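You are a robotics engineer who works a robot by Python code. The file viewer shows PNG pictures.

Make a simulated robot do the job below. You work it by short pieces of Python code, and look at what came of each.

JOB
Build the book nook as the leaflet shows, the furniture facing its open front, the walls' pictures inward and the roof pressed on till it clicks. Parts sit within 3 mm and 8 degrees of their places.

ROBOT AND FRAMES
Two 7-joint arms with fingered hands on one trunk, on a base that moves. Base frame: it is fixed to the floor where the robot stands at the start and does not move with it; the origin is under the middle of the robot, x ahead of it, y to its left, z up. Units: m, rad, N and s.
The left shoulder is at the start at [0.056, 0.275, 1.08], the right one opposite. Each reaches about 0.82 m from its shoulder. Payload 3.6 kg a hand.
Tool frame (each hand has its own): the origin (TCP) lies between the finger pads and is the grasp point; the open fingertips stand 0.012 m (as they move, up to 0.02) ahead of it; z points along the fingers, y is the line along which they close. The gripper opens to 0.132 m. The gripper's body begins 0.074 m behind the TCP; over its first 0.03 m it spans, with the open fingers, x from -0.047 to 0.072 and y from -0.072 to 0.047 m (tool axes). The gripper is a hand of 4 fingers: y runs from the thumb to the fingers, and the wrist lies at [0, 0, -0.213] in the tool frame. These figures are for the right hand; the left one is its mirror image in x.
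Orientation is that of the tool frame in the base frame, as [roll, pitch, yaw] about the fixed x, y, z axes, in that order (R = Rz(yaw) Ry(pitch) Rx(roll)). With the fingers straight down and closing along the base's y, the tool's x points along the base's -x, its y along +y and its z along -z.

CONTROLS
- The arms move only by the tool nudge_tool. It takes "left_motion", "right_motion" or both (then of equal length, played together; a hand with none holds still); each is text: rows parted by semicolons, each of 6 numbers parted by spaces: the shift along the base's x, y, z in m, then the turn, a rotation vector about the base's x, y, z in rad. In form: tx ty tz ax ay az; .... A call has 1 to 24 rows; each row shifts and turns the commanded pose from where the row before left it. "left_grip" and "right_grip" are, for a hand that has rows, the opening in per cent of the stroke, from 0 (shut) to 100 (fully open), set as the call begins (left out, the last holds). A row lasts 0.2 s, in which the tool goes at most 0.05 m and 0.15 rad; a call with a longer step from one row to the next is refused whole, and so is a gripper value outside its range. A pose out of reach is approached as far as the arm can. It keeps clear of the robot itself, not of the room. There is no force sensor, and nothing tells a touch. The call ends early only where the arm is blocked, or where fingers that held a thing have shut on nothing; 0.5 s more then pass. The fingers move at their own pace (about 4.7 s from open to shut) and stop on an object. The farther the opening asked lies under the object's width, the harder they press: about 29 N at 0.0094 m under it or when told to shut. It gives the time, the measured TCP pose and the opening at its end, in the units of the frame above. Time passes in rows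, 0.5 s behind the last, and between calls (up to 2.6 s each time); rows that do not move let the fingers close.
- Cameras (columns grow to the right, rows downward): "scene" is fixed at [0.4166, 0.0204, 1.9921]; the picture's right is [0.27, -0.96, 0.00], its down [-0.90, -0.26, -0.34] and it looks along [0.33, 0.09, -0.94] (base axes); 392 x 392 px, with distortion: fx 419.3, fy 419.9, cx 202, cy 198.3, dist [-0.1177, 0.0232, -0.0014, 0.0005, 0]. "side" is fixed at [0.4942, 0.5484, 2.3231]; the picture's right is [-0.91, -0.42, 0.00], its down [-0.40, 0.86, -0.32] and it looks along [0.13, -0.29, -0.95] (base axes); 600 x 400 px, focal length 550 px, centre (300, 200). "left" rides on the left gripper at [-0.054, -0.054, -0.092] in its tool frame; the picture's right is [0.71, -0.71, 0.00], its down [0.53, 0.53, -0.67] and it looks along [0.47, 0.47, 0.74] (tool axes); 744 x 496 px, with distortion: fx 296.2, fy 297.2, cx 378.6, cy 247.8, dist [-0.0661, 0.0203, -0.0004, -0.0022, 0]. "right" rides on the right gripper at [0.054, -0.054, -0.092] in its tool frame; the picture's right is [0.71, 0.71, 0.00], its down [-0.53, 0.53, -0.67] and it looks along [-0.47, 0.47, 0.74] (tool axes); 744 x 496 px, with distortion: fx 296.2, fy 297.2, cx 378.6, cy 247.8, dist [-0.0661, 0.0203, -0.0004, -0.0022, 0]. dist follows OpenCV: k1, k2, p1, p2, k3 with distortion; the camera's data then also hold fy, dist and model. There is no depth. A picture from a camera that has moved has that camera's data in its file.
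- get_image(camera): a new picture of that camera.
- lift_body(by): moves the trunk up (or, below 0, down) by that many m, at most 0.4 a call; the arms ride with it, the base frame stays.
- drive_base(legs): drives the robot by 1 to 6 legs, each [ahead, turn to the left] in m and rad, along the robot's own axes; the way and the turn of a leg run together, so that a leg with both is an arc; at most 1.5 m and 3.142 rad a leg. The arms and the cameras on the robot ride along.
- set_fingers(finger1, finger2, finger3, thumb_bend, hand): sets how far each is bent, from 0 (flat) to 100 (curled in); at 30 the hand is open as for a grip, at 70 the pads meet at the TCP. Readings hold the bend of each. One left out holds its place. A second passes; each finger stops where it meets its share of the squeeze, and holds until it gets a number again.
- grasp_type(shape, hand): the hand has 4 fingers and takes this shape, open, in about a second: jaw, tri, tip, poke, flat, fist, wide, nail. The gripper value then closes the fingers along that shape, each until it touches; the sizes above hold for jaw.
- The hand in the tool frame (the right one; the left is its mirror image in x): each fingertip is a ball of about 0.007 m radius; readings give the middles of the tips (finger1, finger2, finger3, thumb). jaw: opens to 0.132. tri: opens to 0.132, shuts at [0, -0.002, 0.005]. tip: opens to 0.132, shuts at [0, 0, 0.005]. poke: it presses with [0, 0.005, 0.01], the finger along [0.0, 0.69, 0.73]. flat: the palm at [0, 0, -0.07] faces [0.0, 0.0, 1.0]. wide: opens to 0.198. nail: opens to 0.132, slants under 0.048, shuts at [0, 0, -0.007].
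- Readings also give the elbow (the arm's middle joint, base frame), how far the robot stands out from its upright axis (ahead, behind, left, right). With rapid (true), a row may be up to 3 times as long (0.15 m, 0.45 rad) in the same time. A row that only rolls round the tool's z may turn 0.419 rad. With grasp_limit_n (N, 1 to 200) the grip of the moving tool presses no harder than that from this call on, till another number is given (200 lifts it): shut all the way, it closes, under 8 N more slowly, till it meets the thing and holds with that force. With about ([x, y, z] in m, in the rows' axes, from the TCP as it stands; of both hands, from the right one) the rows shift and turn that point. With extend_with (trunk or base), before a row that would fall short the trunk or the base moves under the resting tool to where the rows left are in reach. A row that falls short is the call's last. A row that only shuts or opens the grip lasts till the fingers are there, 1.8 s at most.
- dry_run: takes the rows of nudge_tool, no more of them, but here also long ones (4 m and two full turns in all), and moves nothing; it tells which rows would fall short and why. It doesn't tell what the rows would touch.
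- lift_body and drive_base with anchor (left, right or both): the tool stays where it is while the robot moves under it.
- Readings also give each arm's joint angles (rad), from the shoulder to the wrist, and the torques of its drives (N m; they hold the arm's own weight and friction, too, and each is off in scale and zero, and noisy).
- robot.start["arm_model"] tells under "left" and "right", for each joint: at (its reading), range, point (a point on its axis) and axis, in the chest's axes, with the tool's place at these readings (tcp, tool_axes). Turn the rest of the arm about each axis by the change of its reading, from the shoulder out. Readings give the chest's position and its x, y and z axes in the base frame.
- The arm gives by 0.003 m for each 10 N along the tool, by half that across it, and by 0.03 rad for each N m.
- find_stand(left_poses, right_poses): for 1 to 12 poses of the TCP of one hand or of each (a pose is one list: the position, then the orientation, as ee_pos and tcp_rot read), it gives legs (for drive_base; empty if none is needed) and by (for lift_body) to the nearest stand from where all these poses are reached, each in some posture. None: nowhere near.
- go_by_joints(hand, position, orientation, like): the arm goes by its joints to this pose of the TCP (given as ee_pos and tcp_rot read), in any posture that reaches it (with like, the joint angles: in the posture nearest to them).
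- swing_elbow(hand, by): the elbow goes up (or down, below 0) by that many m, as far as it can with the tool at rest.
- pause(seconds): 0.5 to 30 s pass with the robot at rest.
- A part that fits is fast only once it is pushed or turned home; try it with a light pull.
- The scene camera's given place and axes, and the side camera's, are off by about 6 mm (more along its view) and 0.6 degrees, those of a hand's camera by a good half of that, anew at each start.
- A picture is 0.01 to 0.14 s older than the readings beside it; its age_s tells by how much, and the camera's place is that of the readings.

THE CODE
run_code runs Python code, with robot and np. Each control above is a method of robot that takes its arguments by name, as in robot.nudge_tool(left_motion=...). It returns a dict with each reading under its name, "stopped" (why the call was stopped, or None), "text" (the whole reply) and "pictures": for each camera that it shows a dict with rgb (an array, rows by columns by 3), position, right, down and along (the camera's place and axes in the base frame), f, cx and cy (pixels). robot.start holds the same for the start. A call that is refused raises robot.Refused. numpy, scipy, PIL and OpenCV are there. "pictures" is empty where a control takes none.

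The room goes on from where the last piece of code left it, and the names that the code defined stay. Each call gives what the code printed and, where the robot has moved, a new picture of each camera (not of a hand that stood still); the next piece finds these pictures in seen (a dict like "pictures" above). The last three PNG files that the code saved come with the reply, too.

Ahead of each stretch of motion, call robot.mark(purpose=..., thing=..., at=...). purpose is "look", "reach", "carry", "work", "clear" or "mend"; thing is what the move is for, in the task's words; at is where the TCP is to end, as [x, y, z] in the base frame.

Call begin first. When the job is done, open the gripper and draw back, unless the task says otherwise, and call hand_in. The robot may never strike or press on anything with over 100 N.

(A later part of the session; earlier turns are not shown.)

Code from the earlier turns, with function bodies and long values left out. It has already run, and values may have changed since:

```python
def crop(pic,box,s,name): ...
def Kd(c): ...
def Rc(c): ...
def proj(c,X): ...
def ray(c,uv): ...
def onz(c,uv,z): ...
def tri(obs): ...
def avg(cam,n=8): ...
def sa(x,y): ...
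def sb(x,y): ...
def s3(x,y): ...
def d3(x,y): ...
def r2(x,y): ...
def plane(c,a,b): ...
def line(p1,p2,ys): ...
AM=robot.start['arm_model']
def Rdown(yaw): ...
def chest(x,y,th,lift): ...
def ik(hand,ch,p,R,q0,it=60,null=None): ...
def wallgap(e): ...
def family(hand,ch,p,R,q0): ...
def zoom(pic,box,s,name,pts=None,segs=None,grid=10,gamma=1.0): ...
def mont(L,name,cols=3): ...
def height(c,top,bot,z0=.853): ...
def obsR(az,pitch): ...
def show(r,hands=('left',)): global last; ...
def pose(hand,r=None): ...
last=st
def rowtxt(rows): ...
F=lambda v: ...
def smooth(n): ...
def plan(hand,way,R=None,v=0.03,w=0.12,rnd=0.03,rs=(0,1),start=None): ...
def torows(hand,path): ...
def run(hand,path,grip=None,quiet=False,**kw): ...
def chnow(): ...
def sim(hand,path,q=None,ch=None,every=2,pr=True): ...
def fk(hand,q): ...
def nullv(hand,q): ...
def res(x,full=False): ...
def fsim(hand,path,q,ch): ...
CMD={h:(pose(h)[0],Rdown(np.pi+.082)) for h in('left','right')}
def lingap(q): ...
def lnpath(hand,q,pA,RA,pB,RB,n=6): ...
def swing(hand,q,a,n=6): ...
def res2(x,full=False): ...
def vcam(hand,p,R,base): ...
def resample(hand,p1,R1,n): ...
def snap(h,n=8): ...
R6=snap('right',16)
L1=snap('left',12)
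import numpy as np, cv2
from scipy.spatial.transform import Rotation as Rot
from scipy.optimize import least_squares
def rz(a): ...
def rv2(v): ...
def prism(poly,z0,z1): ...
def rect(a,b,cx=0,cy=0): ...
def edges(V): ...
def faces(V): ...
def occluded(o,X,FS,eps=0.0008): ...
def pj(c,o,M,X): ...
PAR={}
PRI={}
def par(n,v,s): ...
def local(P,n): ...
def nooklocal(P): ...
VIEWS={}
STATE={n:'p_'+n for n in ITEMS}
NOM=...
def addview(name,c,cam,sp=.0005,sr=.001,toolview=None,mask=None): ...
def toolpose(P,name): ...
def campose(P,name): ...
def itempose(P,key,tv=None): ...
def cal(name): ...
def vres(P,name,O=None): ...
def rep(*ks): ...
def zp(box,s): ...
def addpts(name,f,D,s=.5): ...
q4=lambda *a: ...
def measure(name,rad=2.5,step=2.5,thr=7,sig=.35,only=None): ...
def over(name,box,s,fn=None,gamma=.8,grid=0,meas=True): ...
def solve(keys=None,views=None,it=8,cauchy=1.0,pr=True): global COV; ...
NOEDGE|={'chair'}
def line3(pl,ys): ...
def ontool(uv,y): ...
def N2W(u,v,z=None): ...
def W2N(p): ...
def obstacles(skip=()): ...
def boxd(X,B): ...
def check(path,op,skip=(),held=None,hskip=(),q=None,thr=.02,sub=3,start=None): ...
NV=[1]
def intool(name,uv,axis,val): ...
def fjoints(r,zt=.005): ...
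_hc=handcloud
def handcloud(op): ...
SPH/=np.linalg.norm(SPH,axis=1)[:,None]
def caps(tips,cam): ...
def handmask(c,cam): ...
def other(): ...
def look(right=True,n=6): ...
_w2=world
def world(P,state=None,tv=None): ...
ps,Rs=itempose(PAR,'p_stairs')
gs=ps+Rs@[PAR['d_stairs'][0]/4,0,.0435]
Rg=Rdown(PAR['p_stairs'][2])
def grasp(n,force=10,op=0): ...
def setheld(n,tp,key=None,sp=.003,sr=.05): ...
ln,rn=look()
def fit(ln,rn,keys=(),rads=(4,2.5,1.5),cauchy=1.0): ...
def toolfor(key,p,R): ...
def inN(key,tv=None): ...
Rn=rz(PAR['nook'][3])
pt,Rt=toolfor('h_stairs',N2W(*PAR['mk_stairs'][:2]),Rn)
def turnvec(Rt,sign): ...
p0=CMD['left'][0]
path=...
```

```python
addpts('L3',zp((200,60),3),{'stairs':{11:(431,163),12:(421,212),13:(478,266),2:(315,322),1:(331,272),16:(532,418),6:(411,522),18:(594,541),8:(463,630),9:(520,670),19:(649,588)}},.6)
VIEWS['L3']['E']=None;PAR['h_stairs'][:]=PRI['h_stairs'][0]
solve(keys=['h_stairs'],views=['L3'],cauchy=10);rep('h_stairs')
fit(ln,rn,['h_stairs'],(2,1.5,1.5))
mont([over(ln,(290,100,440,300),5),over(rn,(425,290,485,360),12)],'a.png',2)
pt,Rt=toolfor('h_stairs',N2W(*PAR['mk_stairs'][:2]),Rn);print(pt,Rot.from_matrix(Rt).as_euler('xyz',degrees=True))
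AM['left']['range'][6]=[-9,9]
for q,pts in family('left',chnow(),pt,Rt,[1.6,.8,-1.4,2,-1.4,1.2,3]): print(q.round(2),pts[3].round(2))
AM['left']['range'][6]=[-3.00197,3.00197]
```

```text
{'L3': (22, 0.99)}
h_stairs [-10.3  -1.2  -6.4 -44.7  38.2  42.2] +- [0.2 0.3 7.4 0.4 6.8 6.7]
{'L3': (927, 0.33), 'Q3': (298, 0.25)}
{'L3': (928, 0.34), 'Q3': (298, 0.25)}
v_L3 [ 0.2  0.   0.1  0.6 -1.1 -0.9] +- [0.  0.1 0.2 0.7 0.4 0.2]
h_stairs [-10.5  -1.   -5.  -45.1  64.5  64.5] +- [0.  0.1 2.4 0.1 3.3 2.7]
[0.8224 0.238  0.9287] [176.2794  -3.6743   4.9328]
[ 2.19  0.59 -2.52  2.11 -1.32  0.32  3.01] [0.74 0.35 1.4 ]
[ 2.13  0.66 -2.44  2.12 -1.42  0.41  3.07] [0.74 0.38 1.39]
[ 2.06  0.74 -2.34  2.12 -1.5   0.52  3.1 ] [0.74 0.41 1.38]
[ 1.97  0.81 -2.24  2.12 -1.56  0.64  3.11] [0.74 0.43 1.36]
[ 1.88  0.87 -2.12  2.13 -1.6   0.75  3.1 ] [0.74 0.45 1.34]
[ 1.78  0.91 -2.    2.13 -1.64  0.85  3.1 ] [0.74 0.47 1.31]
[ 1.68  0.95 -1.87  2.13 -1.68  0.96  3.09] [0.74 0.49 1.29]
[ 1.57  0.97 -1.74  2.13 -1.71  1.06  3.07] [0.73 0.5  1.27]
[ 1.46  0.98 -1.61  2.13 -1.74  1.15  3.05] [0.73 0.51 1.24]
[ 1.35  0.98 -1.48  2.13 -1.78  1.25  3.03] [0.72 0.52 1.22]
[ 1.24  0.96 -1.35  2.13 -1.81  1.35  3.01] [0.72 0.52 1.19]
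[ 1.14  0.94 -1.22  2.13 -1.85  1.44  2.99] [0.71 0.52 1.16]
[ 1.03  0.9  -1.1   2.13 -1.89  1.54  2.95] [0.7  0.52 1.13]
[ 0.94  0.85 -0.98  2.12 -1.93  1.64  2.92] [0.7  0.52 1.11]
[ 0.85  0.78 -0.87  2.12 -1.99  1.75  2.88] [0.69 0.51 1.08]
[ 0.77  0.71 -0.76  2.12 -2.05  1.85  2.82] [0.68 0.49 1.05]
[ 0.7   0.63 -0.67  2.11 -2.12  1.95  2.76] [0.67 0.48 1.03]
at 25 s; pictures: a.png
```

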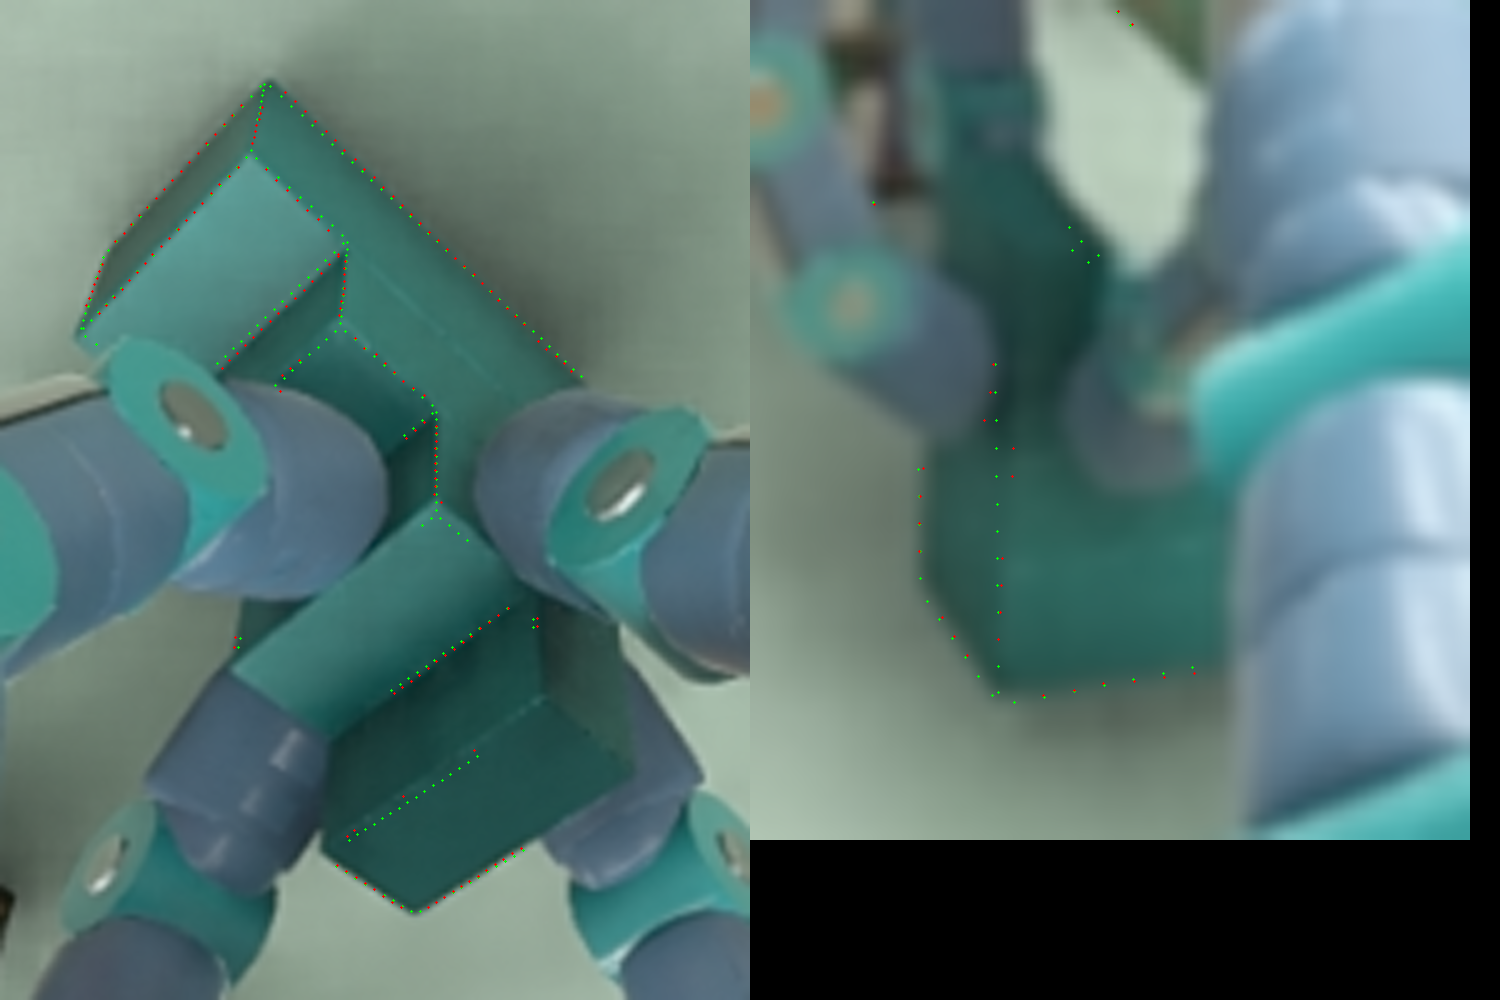

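```python
mont([zoom(L1,(265,100,355,190),8,None,grid=0),zoom(VIEWS['L2']['c'],(320,290,410,380),8,None,grid=0),zoom(R6,(305,255,410,325),7,None,grid=0),zoom(VIEWS['L3']['c'],(555,290,645,380),8,None,grid=10,gamma=.7)],'a.png',2)
zoom(VIEWS['L2']['c'],(0,0,130,130),7,'b.png',grid=0);
```

```text
at 25 s; pictures: a.png, b.png
```

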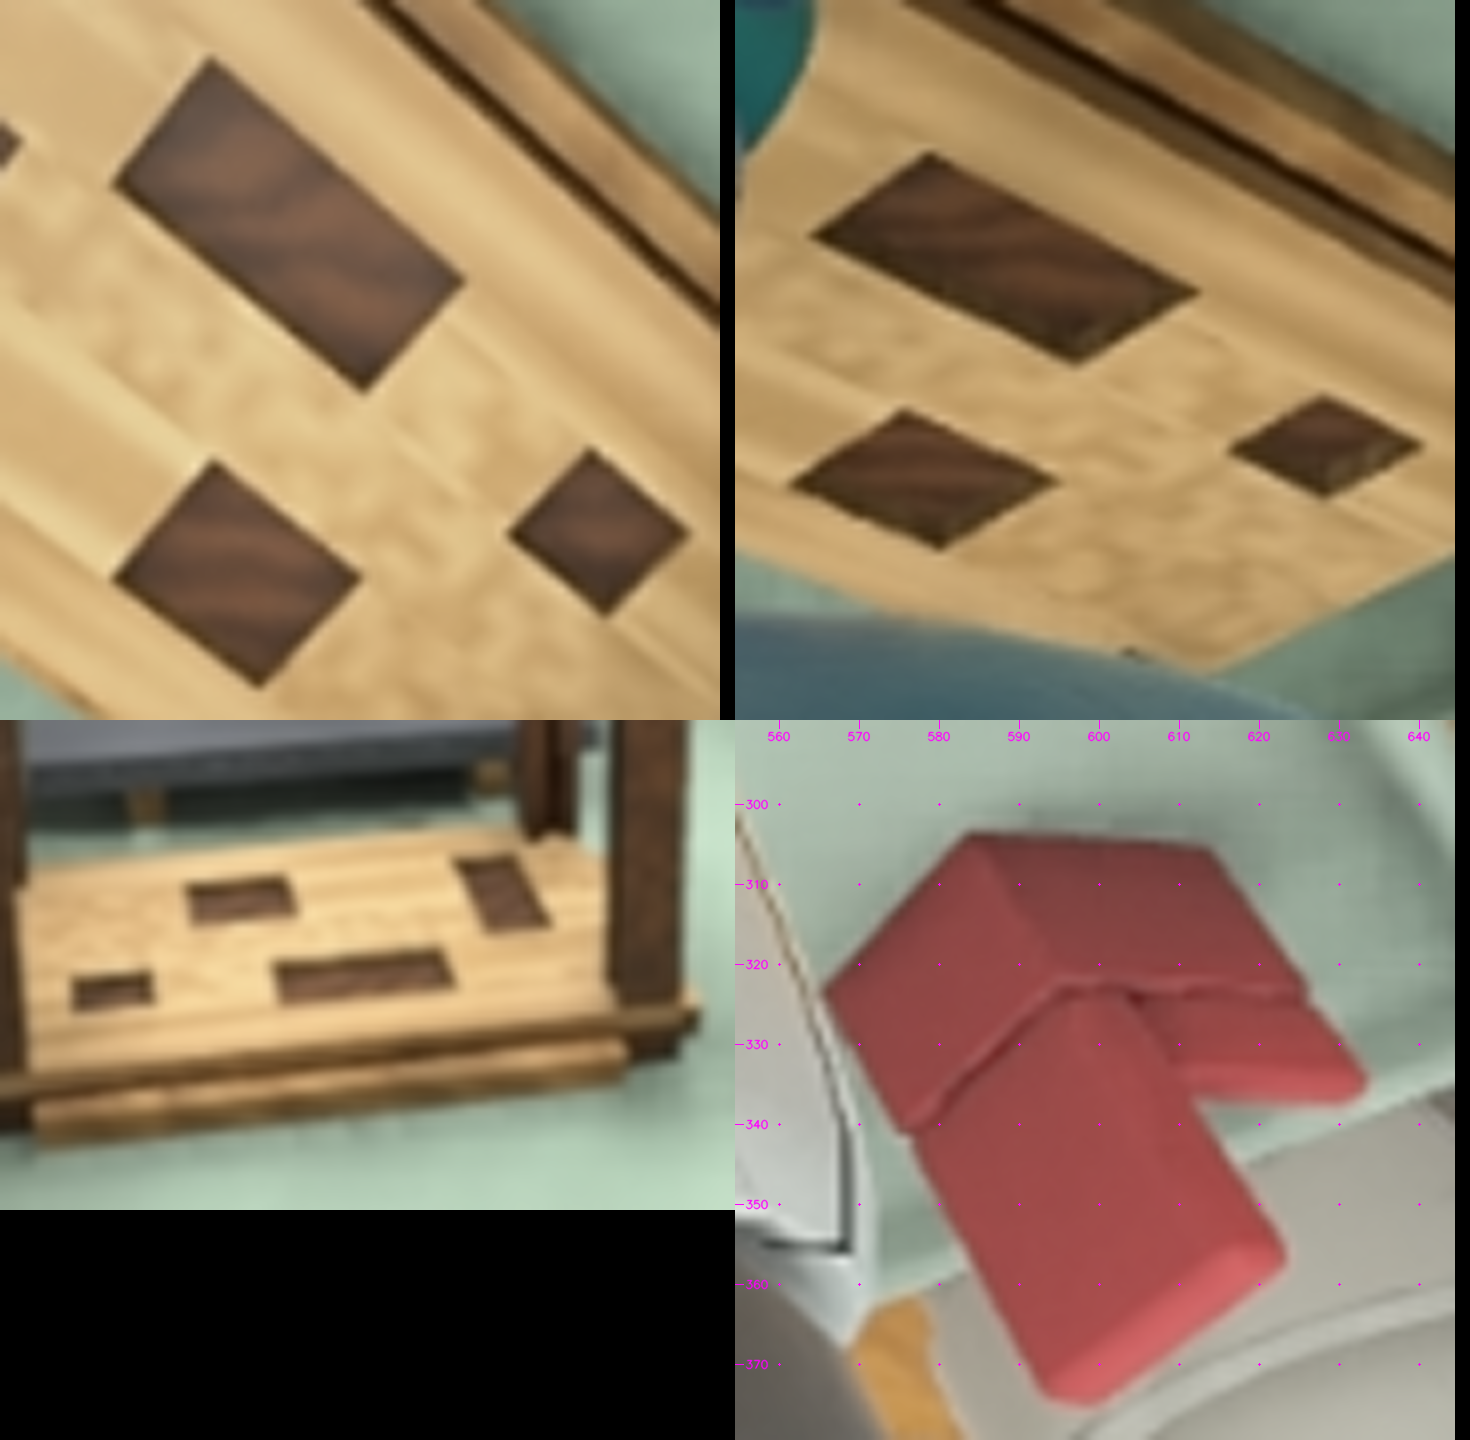

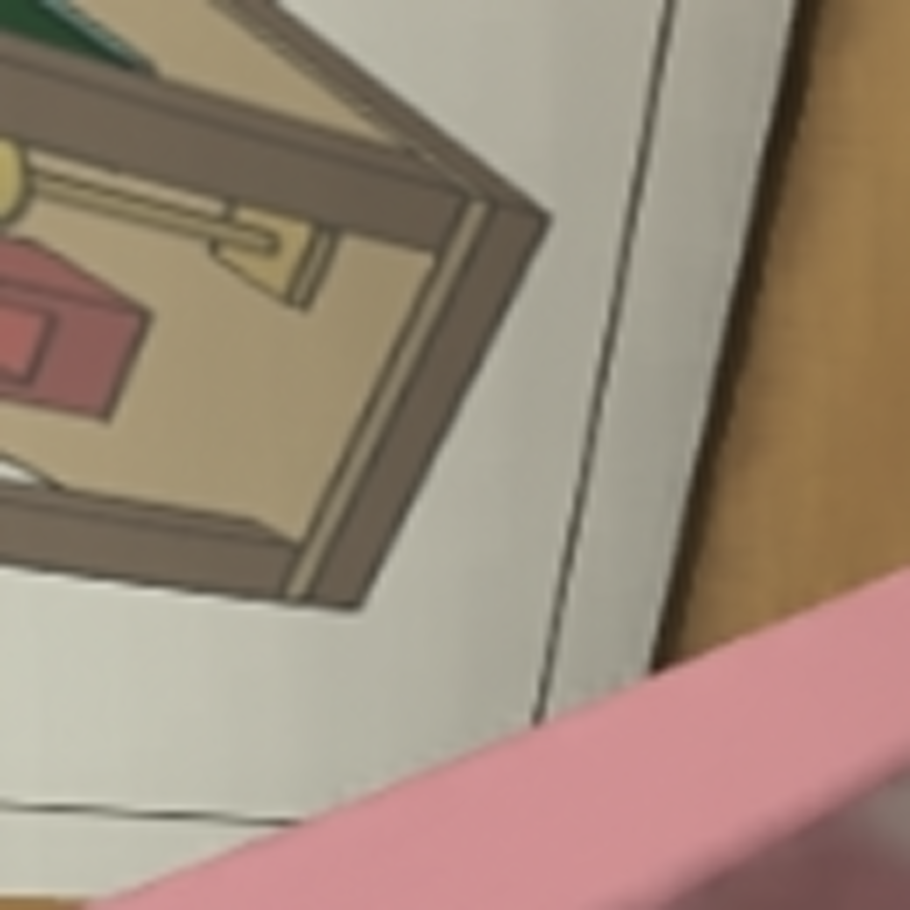

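```python
par('d_step',[.017],.003)
_local=local
def local(P,n):
    if n=='stairs':
        a,b,h=P['d_stairs'];H=np.linspace(P['d_step'][0],h,4);poly=[(a/2,0),(-a/2,0)]
        for i in range(4): poly+=[(-a/2+a*i/4,H[i]),(-a/2+a*(i+1)/4,H[i])]
        return {'stairs':prism(poly,-b/2,b/2)[:,[0,2,1]]}
    return _local(P,n)
PAR['h_stairs'][:]=PRI['h_stairs'][0];VIEWS['L3']['E']=None
solve(keys=['h_stairs','d_step'],views=['L3'],cauchy=10);rep('h_stairs','d_step')
NOEDGE|={'holder_pink','holder_green','holder_blue'}
for rad in(2.5,1.5):
    for n in('L2','L3','Q3','L1','R6'): measure(n,rad)
    solve(it=2,pr=rad<2)
rep('cam_left','tray','nook','p_stairs','h_stairs','d_stairs','d_step','mk_stairs','v_L3')
CMD['left']=toolpose(PAR,ln);p0=CMD['left'][0]
pt,Rt=toolfor('h_stairs',N2W(*PAR['mk_stairs'][:2]),Rn);print(pt,Rot.from_matrix(Rt).as_euler('xyz',degrees=True))
path=plan('left',[p0+[0,0,.05],[.84,.085,1.06],pt*[1,1,0]+[0,0,1.08],pt+[0,0,.012]],turnvec(Rt,1),v=.03,w=.145,rnd=.05,rs=(.05,.68))
AM['left']['range'][6]=[-9,9]
sim('left',path,every=3)
chn=chnow();qs=swing('left',np.array(last['left_joint angles']),.5)[-1];print(qs,(chn[0]@fk('left',qs)[2][3]+chn[1]))
sim('left',path,q=qs,every=3);check(path,.02,held=('stairs','h_stairs'),q=qs,thr=.03)
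AM['left']['range'][6]=[-3.00197,3.00197]
print(robot.dry_run(left_motion=rowtxt(torows('left',path[::2]+path[-1:])))['text'])
over(ln,(290,100,440,300),5,'a.png');
```

```text
{'L3': (22, 0.65)}
h_stairs [-10.6  -0.4  -4.2 -44.   41.7  33.3] +- [0.2 0.3 7.2 0.4 6.6 6.8]
d_step [16.] +- [0.4]
{'S0': (374, 0.24), 'D0': (415, 0.23), 'L1': (903, 0.18), 'R6': (600, 0.23), 'L0': (58, 0.3), 'L2': (1039, 0.2), 'Q2': (361, 0.22), 'L3': (721, 0.2), 'Q3': (318, 0.19)}
cam_left [ 2.1  1.2 -1.   0.5  1.2 -4.7] +- [0.2 0.2 0.5 1.  0.9 1.5]
tray [867.5] +- [0.6]
nook [801.  259.4 883.1  79.9] +- [0.5 0.5 0.6 1.8]
p_stairs [ 944.6   90.8 3180.9    0.     0.     0. ] +- [0.4 0.4 2.6 0.  0.  0. ]
h_stairs [-10.2  -0.6 -12.2 -44.4  28.6  12.9] +- [0.2 0.2 2.6 0.5 3.2 2.6]
d_stairs [43.8 23.6 56. ] +- [0.1 0.1 0.2]
d_step [17.7] +- [0.2]
mk_stairs [ 12.  -27.1  44.6  24.6] +- [0.1 0.2 0.2 0.2]
v_L3 [ 0.1 -0.  -0.   0.4 -0.1 -0.6] +- [0.3 0.3 0.4 0.9 0.7 0.7]
[0.8245 0.2361 0.9275] [178.3528  -0.7164   5.2335]
0 [0.934 0.091 0.917] [ 1.49  0.36 -1.47  1.31 -1.59  1.34 -0.37] el [0.794 0.337 1.194] gap 0.292 wr [0.934 0.092 1.13 ]
3 [0.933 0.091 0.952] [ 1.54  0.39 -1.44  1.35 -1.55  1.39 -0.15] el [0.795 0.342 1.213] gap 0.288 wr [0.933 0.092 1.165]
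6 [0.914 0.089 0.984] [ 1.58  0.44 -1.41  1.46 -1.51  1.43  0.34] el [0.794 0.352 1.233] gap 0.277 wr [0.915 0.092 1.196]
9 [0.888 0.088 1.01 ] [ 1.62  0.49 -1.39  1.58 -1.47  1.45  0.86] el [0.791 0.362 1.252] gap 0.266 wr [0.889 0.092 1.223]
12 [0.862 0.088 1.037] [ 1.67  0.54 -1.37  1.7  -1.42  1.46  1.37] el [0.787 0.372 1.272] gap 0.257 wr [0.863 0.093 1.25 ]
15 [0.842 0.108 1.059] [ 1.71  0.63 -1.36  1.83 -1.37  1.46  1.84] el [0.778 0.395 1.291] gap 0.233 wr [0.842 0.114 1.272]
18 [0.834 0.143 1.068] [ 1.72  0.76 -1.37  1.93 -1.34  1.44  2.25] el [0.763 0.429 1.303] gap 0.198 wr [0.833 0.149 1.28 ]
21 [0.83  0.179 1.072] [ 1.73  0.88 -1.4   2.01 -1.32  1.42  2.63] el [0.745 0.462 1.313] gap 0.164 wr [0.828 0.186 1.285]
24 [0.827 0.216 1.07 ] [ 1.72  1.   -1.43  2.07 -1.32  1.39  2.98] el [0.724 0.491 1.318] gap 0.132 wr [0.823 0.222 1.283]
27 [0.825 0.235 1.041] [ 1.66  1.04 -1.47  2.11 -1.39  1.35  2.96] el [0.717 0.507 1.303] gap 0.117 wr [0.821 0.241 1.254]
30 [0.824 0.236 1.004] [ 1.6   1.02 -1.51  2.12 -1.48  1.29  2.98] el [0.723 0.506 1.284] gap 0.118 wr [0.821 0.242 1.217]
33 [0.824 0.236 0.967] [ 1.54  0.98 -1.56  2.1  -1.58  1.24  3.  ] el [0.729 0.503 1.263] gap 0.121 wr [0.821 0.242 1.18 ]
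36 [0.824 0.236 0.939] [ 1.49  0.95 -1.59  2.08 -1.64  1.21  3.01] el [0.733 0.501 1.247] gap 0.124 wr [0.821 0.242 1.152]
[ 1.2895  0.3094 -1.1812  1.3056 -1.8579  1.5628 -0.4034] [0.7827 0.3395 1.1356]
0 [0.934 0.091 0.917] [ 1.3   0.31 -1.18  1.3  -1.85  1.57 -0.4 ] el [0.783 0.339 1.138] gap 0.290 wr [0.934 0.092 1.13 ]
3 [0.933 0.091 0.952] [ 1.33  0.33 -1.13  1.34 -1.82  1.64 -0.18] el [0.787 0.341 1.152] gap 0.287 wr [0.933 0.092 1.165]
6 [0.914 0.089 0.984] [ 1.34  0.35 -1.06  1.45 -1.81  1.72  0.32] el [0.787 0.349 1.158] gap 0.280 wr [0.915 0.092 1.196]
9 [0.888 0.088 1.01 ] [ 1.33  0.37 -1.    1.58 -1.78  1.8   0.84] el [0.787 0.355 1.159] gap 0.274 wr [0.889 0.092 1.223]
12 [0.862 0.088 1.037] [ 1.33  0.38 -0.93  1.69 -1.75  1.88  1.36] el [0.787 0.358 1.161] gap 0.270 wr [0.863 0.093 1.25 ]
15 [0.842 0.108 1.059] [ 1.31  0.42 -0.86  1.82 -1.71  1.95  1.86] el [0.784 0.375 1.161] gap 0.254 wr [0.842 0.114 1.272]
18 [0.834 0.143 1.068] [ 1.26  0.51 -0.79  1.91 -1.68  2.    2.28] el [0.775 0.404 1.155] gap 0.224 wr [0.833 0.149 1.28 ]
21 [0.83  0.179 1.072] [ 1.22  0.61 -0.75  1.99 -1.64  2.01  2.68] el [0.764 0.437 1.157] gap 0.190 wr [0.828 0.186 1.285]
24 [0.827 0.216 1.07 ] [ 1.17  0.71 -0.71  2.05 -1.62  2.01  3.04] el [0.747 0.47  1.155] gap 0.156 wr [0.823 0.222 1.283]
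27 [0.825 0.235 1.041] [ 1.08  0.77 -0.72  2.09 -1.67  1.97  2.98] el [0.729 0.49  1.137] gap 0.135 wr [0.821 0.241 1.254]
30 [0.824 0.236 1.004] [ 1.01  0.77 -0.77  2.1  -1.77  1.91  2.95] el [0.719 0.494 1.117] gap 0.130 wr [0.821 0.242 1.217]
33 [0.824 0.236 0.967] [ 0.94  0.76 -0.83  2.09 -1.86  1.85  2.91] el [0.708 0.496 1.098] gap 0.127 wr [0.821 0.242 1.18 ]
36 [0.824 0.236 0.939] [ 0.9   0.75 -0.87  2.07 -1.92  1.81  2.89] el [0.701 0.497 1.086] gap 0.125 wr [0.821 0.242 1.152]
37 rows; q end [ 0.9   0.75 -0.87  2.07 -1.92  1.81  2.89] max|q| [1.34 0.77 1.18 2.1  1.92 2.01 3.04] elbow [0.701 0.497 1.086]
    [('HELD', 'table', 1.7, 0), ('body', 'BR', 6.5, 34), ('camera', 'FL', 9.9, 36), ('finger', 'BR', 10.9, 30), ('HELD', 'floor', 12.0, 36), ('finger', 'pink', 21.1, 2), ('body', 'pink', 26.7, 1)]
every row is in reach
left fingertips at the last pose, as now bent (base frame): [[0.811, 0.235, 0.934], [0.827, 0.218, 0.935], [0.842, 0.238, 0.935], [0.824, 0.251, 0.934]]
at 25 s; pictures: scene, side, a.png
```

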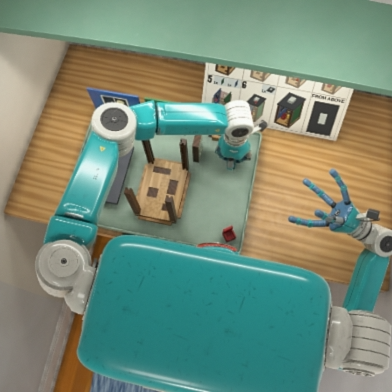

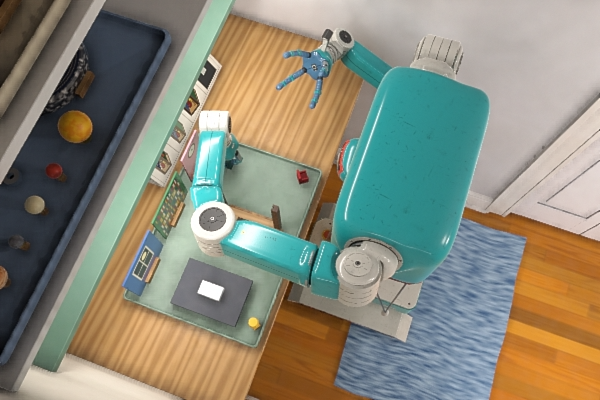

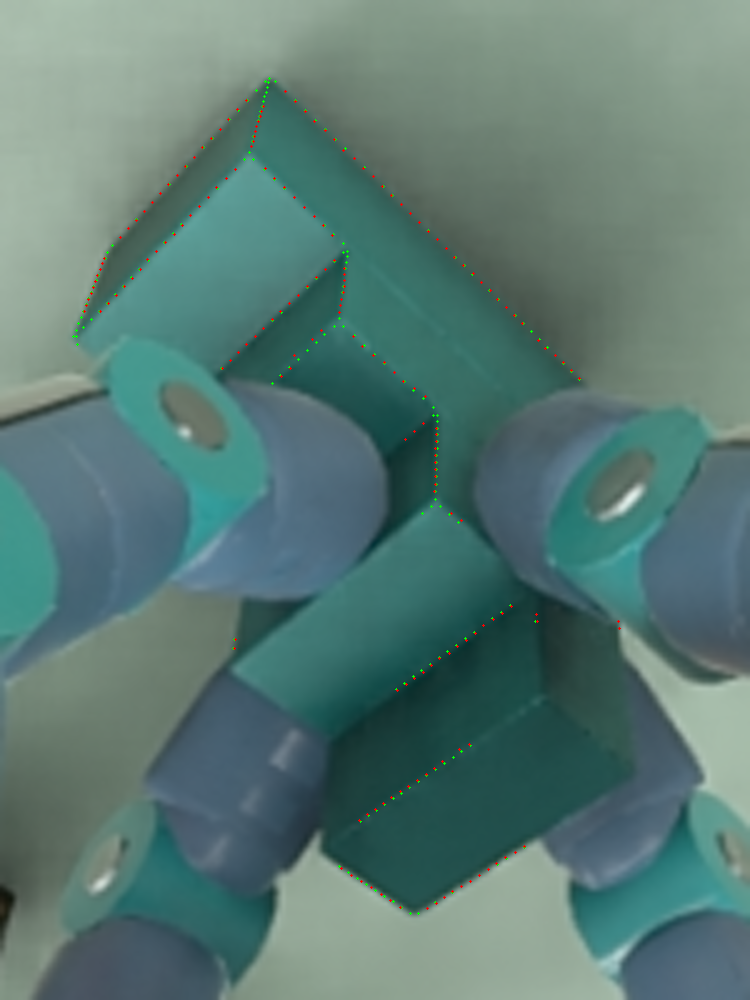

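```python
robot.mark(purpose='carry',thing='stairs',at=F(pt-[0,0,.004]))
hov=pt*[1,1,0]+[-.003,0,1.06]
P1=plan('left',[p0+[0,0,.06],[.84,.085,1.06],hov+[0,-.03,.01],hov],turnvec(Rt,1)*.97,v=.03,w=.149,rnd=.05,rs=(.04,1))
if check(P1,.02,held=('stairs','h_stairs'),thr=.03) is not None and len(P1)<=24: 
    print('ok')
```

```text
24 rows; q end [ 1.68  1.06 -1.43  2.11 -1.35  1.38  2.86] max|q| [1.71 1.06 1.47 2.11 1.59 1.46 2.86] elbow [0.712 0.509 1.311]
    [('HELD', 'table', 1.9, 0), ('finger', 'pink', 21.2, 2), ('body', 'pink', 26.6, 1), ('finger', 'BR', 28.3, 22), ('camera', 'pink', 28.8, 3)]
ok
at 25 s; pictures: none, as the robot has not moved
```

```python
run('left',P1)
par('h_stairs2',PAR['h_stairs'],PRI['h_stairs'][1]);STATE['stairs']='h_stairs2'
ln,rn=look();fit(ln,rn,['h_stairs2'])
print(inN('h_stairs2',ln))
over(ln,(100,0,650,400),2.5,'a.png');over(rn,(270,100,470,330),5,'b.png');
```

```text
stopped: None t 30.5
  left ee_pos [0.8214, 0.237, 1.0606]
  left tcp_rot [3.107, -0.013, -0.002]
  left width 0.0195
  left bend [66.0, 64.0, 64.0, 64.0]
  left fingertips [[-0.0155, 0.0, 0.0053], [0.0003, 0.017, 0.0056], [0.0158, -0.0001, 0.0053], [-0.0003, -0.0154, 0.0052]]
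  left joint angles [1.702, 1.075, -1.449, 2.122, -1.335, 1.368, 2.854]
  left elbow [0.711, 0.5079, 1.3186]
  base [0.4591, 0.034, 0.081] out [0.426, 0.261, 0.522, 0.429] chest [0.4666, 0.0334, 1.205] [0.9966, 0.0816, -0.0141]
  err mm [-0.1  0.9  0.6] deg [-0.37  0.06  0.12]
L4 tool-cmd mm [-0.2  1.1  0.2]
{'L4': (1641, 0.33), 'Q4': (441, 0.23)}
v_L4 [-0.9  0.9  0.3  1.4  0.8  0. ] +- [0.  0.  0.  0.3 0.3 0.2]
h_stairs2 [-10.3  -0.8 -12.5 -44.2  21.6  16.6] +- [0.  0.1 2.1 0.1 2.5 2. ]
(array([  7.8, -24.4, 133.2]), array([-0.63,  0.22, -5.47]))
at 30 s; pictures: scene, left, side, a.png, b.png
```

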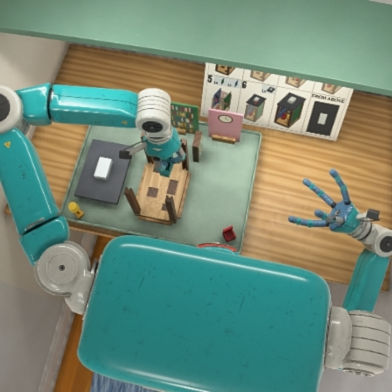

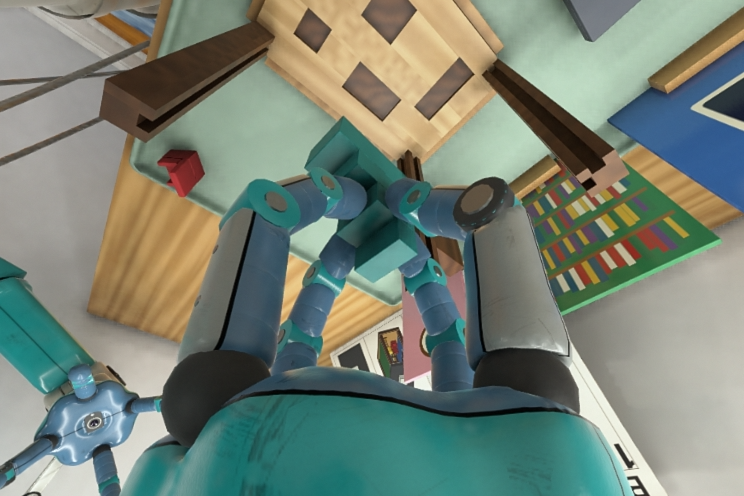

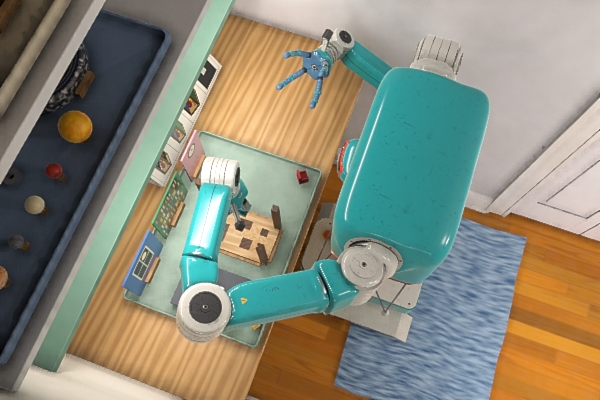

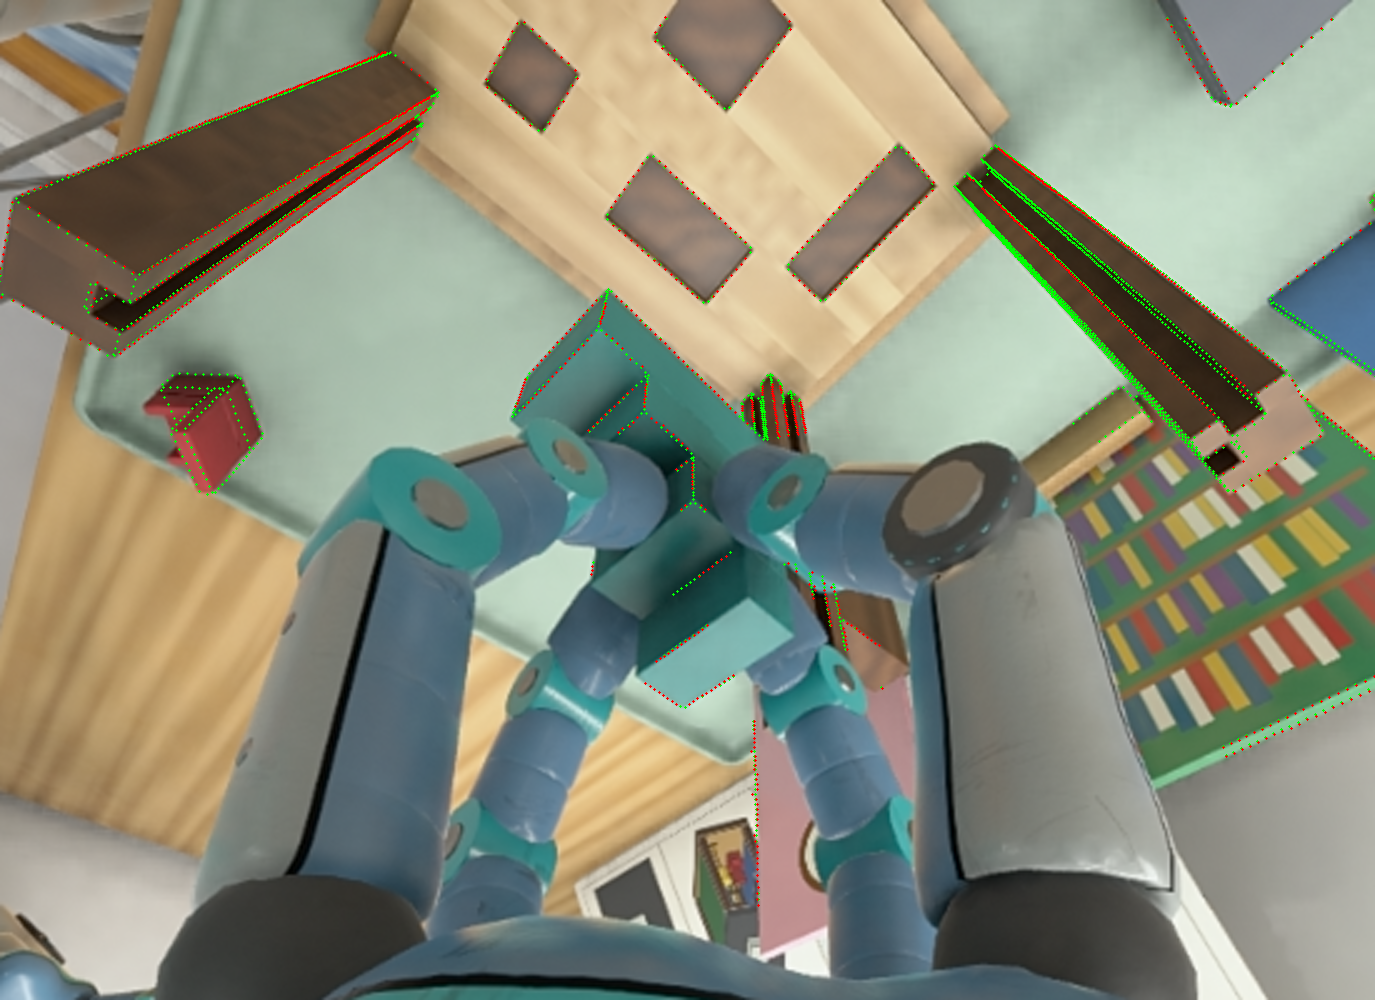

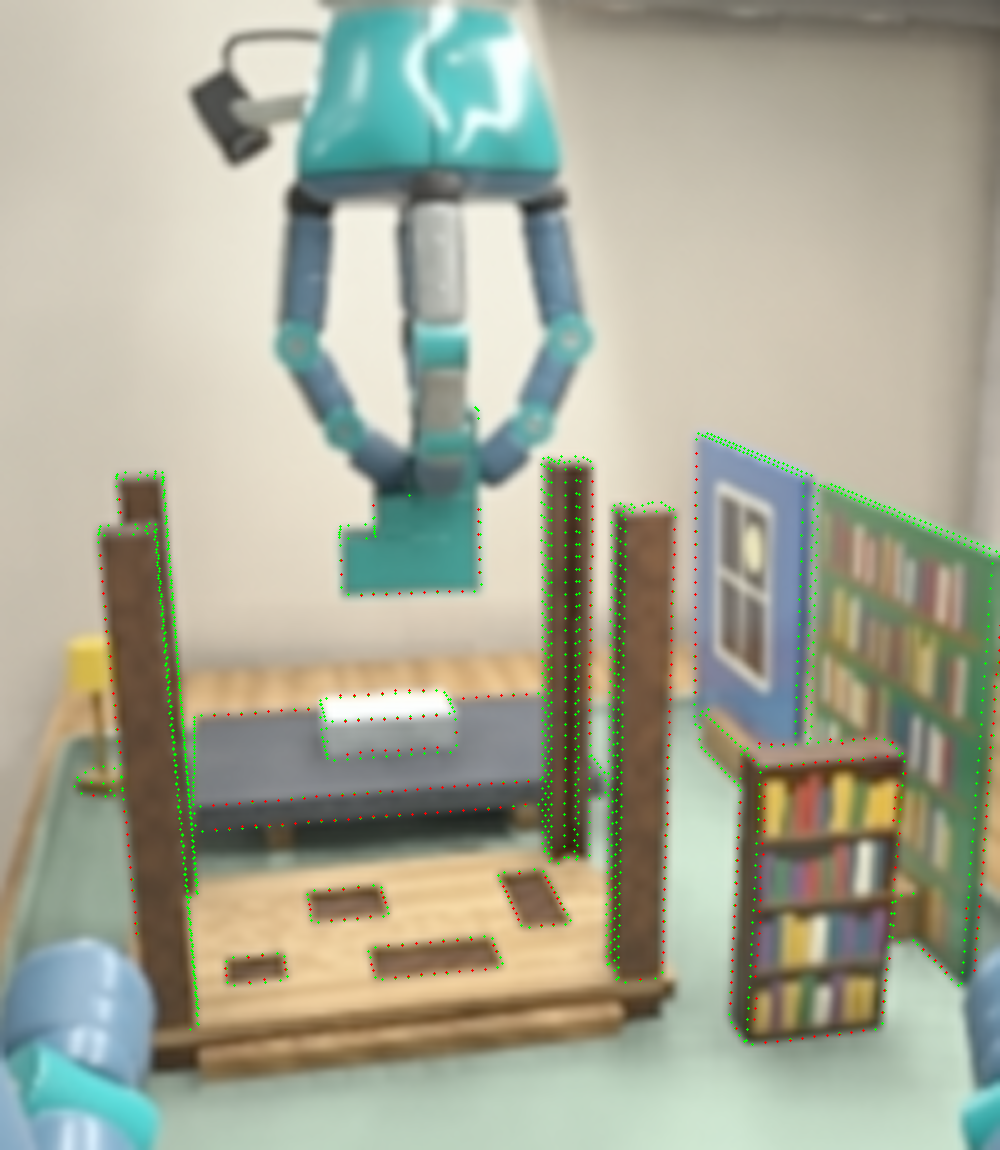

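```python
for rad in(2,1.5):
    for n in('L4','L1'): measure(n,rad)
    solve(it=2,pr=rad<2)
rep('cam_left','tray','nook','post','groove','h_stairs2','d_stairs','mk_stairs','mk_case','mk_chair','mk_lamp','d_wall','v_L1','v_L2','v_L3','v_L4')
mont([over('L4',(95,70,175,150),9,gamma=.6),over('L4',(560,125,640,205),9,gamma=.6)],'a.png',2)
pt,Rt=toolfor('h_stairs2',N2W(*PAR['mk_stairs'][:2]),rz(PAR['nook'][3]));print(pt,Rot.from_matrix(Rt).as_euler('xyz',degrees=True))
path=plan('left',[pt+[0,0,.007]],Rt,v=.025)
AM['left']['range'][6]=[-9,9]
for a in(0,.5,.8,1.0):
    qs=swing('left',np.array(last['left_joint angles']),a)[-1];print(a,qs.round(2),(chn[0]@fk('left',qs)[2][3]+chn[1]))
    check(path,.02,held=('stairs','h_stairs2'),q=qs,thr=.03)
AM['left']['range'][6]=[-3.00197,3.00197]
```

```text
{'S0': (374, 0.25), 'D0': (415, 0.26), 'L1': (898, 0.17), 'R6': (600, 0.24), 'L0': (58, 0.3), 'L2': (1039, 0.19), 'Q2': (361, 0.24), 'L3': (721, 0.19), 'Q3': (318, 0.22), 'L4': (1643, 0.09), 'Q4': (441, 0.22)}
cam_left [ 1.9  1.1 -1.   1.7  1.6 -4.2] +- [0.2 0.2 0.5 0.7 0.6 1.3]
tray [867.4] +- [0.6]
nook [801.5 259.  883.   78.8] +- [0.3 0.3 0.6 1.4]
post [ 77.7  50.9  15.9  16.  160.1] +- [0.1 0.1 0.  0.1 0.3]
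groove [ 5.7  4.4 -0.   0.2] +- [0.1 0.1 0.  0.1]
h_stairs2 [-10.6  -0.6 -12.3 -44.2  19.8  16.3] +- [0.2 0.2 2.6 0.5 2.9 2.3]
d_stairs [43.7 23.6 56.1] +- [0.1 0.1 0.2]
mk_stairs [ 12.  -27.   44.7  24.7] +- [0.1 0.1 0.1 0.1]
mk_case [55.9 14.  18.6 50.8] +- [0.1 0.1 0.1 0.2]
mk_chair [-14.   23.9  28.7  28.8] +- [0.1 0.1 0.1 0.1]
mk_lamp [-49.9 -22.   20.8  20.8] +- [0.1 0.1 0.1 0.1]
d_wall [  4.8  93.8 147.1 158.1] +- [0.  0.4 0.3 0.3]
v_L1 [-0.1 -0.1  0.1  0.6 -0.2  0.1] +- [0.3 0.3 0.3 0.7 0.7 0.6]
v_L2 [ 0.3  0.1 -0.1 -0.4  0.4  1. ] +- [0.3 0.3 0.3 0.8 0.7 0.6]
v_L3 [ 0.1 -0.1  0.   0.7 -0.  -0.8] +- [0.3 0.3 0.3 0.9 0.7 0.6]
v_L4 [-0.4  0.1  0.1  1.1 -0.1 -0.2] +- [0.4 0.4 0.3 0.7 0.7 0.6]
[0.8252 0.2354 0.9274] [178.8544  -0.9212   5.2237]
0 [ 1.7   1.08 -1.45  2.12 -1.34  1.37  2.85] [0.709  0.5105 1.3161]
7 rows; q end [ 1.49  0.94 -1.62  2.08 -1.66  1.2   3.02] max|q| [1.68 1.06 1.62 2.12 1.66 1.35 3.02] elbow [0.735 0.497 1.248]
    [('body', 'BR', 6.0, 6), ('HELD', 'floor', 7.0, 6), ('finger', 'BR', 8.9, 2), ('camera', 'FL', 9.8, 6), ('HELD', 'table', 22.6, 6)]
0.5 [ 1.44  1.01 -1.12  2.12 -1.44  1.6   2.9 ] [0.7199 0.5167 1.2527]
7 rows; q end [ 1.23  0.92 -1.3   2.08 -1.76  1.44  2.99] max|q| [1.42 1.   1.3  2.12 1.76 1.59 2.99] elbow [0.724 0.51  1.182]
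    [('body', 'BR', 6.0, 6), ('HELD', 'floor', 7.0, 6), ('finger', 'BR', 8.9, 2), ('camera', 'FL', 9.8, 6), ('HELD', 'table', 22.6, 6)]
0.8 [ 1.29  0.94 -0.93  2.11 -1.5   1.75  2.91] [0.7256 0.512  1.2113]
7 rows; q end [ 1.08  0.87 -1.11  2.08 -1.83  1.59  2.95] max|q| [1.27 0.93 1.11 2.12 1.83 1.74 2.95] elbow [0.715 0.509 1.142]
    [('body', 'BR', 6.0, 6), ('HELD', 'floor', 7.0, 6), ('finger', 'BR', 8.9, 2), ('camera', 'FL', 9.8, 6), ('HELD', 'table', 22.6, 6)]
1.0 [ 1.2   0.87 -0.81  2.11 -1.55  1.86  2.92] [0.7288 0.5046 1.1828]
7 rows; q end [ 0.99  0.82 -1.    2.07 -1.88  1.69  2.93] max|q| [1.18 0.87 1.   2.11 1.88 1.85 2.93] elbow [0.709 0.504 1.114]
    [('body', 'BR', 6.0, 6), ('HELD', 'floor', 7.0, 6), ('finger', 'BR', 8.9, 2), ('camera', 'FL', 9.8, 6), ('HELD', 'table', 22.6, 6)]
at 30 s; pictures: a.png
```

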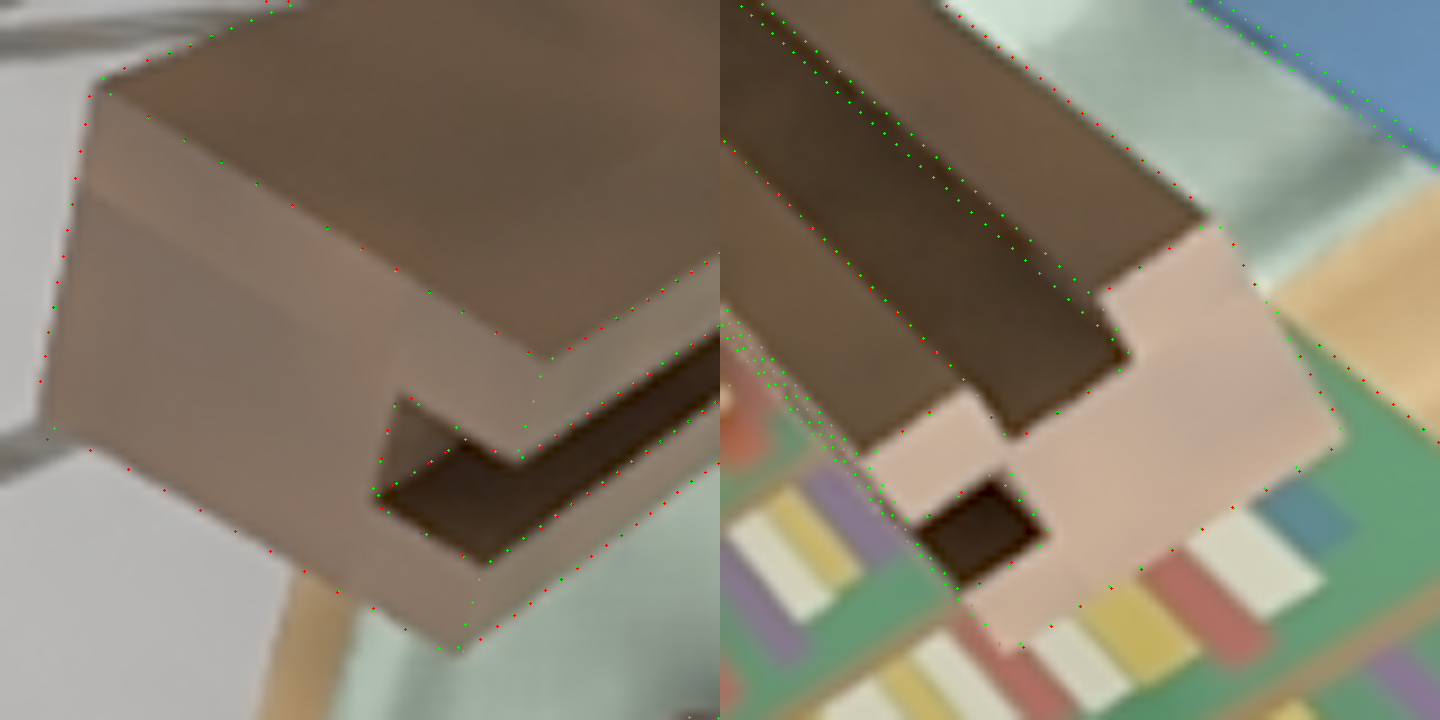

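```python
robot.mark(purpose='carry',thing='stairs',at=F(pt-[0,0,.004]))
r=robot.swing_elbow(hand='left',by=-0.125);show(r)
path=plan('left',[pt+[0,0,.006]],Rt,v=.025)
if check(path,.02,held=('stairs','h_stairs2'),thr=.03) is not None:
    run('left',path)
    def reheld(n):
        k='h_%s_%d'%(n,NV[0]+1);par(k,PAR[STATE[n]],PRI[STATE[n]][1]);STATE[n]=k;return k
    hk=reheld('stairs');ln,rn=look();fit(ln,rn,[hk],(3,2,1.5))
    print(inN(hk,ln),PAR['mk_stairs'][:2]*1e3)
    over(ln,(200,50,550,400),3,'a.png');over(rn,(270,170,440,330),6,'b.png');
```

```text
stopped: None t 31.9
  left ee_pos [0.8215, 0.2365, 1.0608]
  left tcp_rot [3.108, -0.014, -0.006]
  left width 0.0194
  left bend [66.0, 64.0, 64.0, 64.0]
  left fingertips [[-0.0146, 0.0001, 0.0055], [0.0003, 0.017, 0.0056], [0.0158, -0.0001, 0.0053], [-0.0003, -0.0154, 0.0052]]
  left joint angles [1.25, 0.908, -0.881, 2.11, -1.525, 1.796, 2.913]
  left elbow [0.7293, 0.5086, 1.1989]
  base [0.4591, 0.034, 0.081] out [0.426, 0.261, 0.52, 0.429] chest [0.4655, 0.0335, 1.206] [0.9966, 0.0816, -0.0137]
7 rows; q end [ 1.04  0.84 -1.07  2.07 -1.85  1.63  2.94] max|q| [1.23 0.9  1.07 2.11 1.85 1.78 2.94] elbow [0.711 0.507 1.13 ]
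    [('body', 'BR', 6.0, 6), ('HELD', 'floor', 6.0, 6), ('finger', 'BR', 8.9, 2), ('camera', 'FL', 9.8, 6), ('HELD', 'table', 21.6, 6)]
stopped: None t 33.8
  left ee_pos [0.825, 0.2359, 0.934]
  left tcp_rot [3.114, -0.015, 0.088]
  left width 0.0195
  left bend [66.0, 64.0, 64.0, 64.0]
  left fingertips [[-0.0146, 0.0001, 0.0055], [0.0003, 0.017, 0.0056], [0.0156, 0.0006, 0.0055], [-0.0003, -0.0154, 0.0052]]
  left joint angles [1.058, 0.86, -1.089, 2.079, -1.834, 1.604, 2.946]
  left elbow [0.7146, 0.5091, 1.1345]
  base [0.4591, 0.034, 0.081] out [0.43, 0.261, 0.519, 0.429] chest [0.4657, 0.0337, 1.2062] [0.9966, 0.0816, -0.0138]
  err mm [-0.2  0.5  0.6] deg [-0.44  0.02 -0.19]
L5 tool-cmd mm [-1.   0.2  0.4]
{'L5': (1639, 0.15), 'Q5': (339, 0.22)}
v_L5 [ 1.2  0.8 -0.   0.  -0.5  2.3] +- [0.  0.  0.  0.2 0.3 0.2]
h_stairs_5 [-10.5  -0.9 -10.3 -44.1  13.3  15.2] +- [0.  0.1 2.2 0.1 2.4 2. ]
(array([ 12.4, -26.6,   6.6]), array([-0.8 , -0.08,  0.04])) [ 11.9715 -26.9971]
at 34 s; pictures: scene, left, side, a.png, b.png
```

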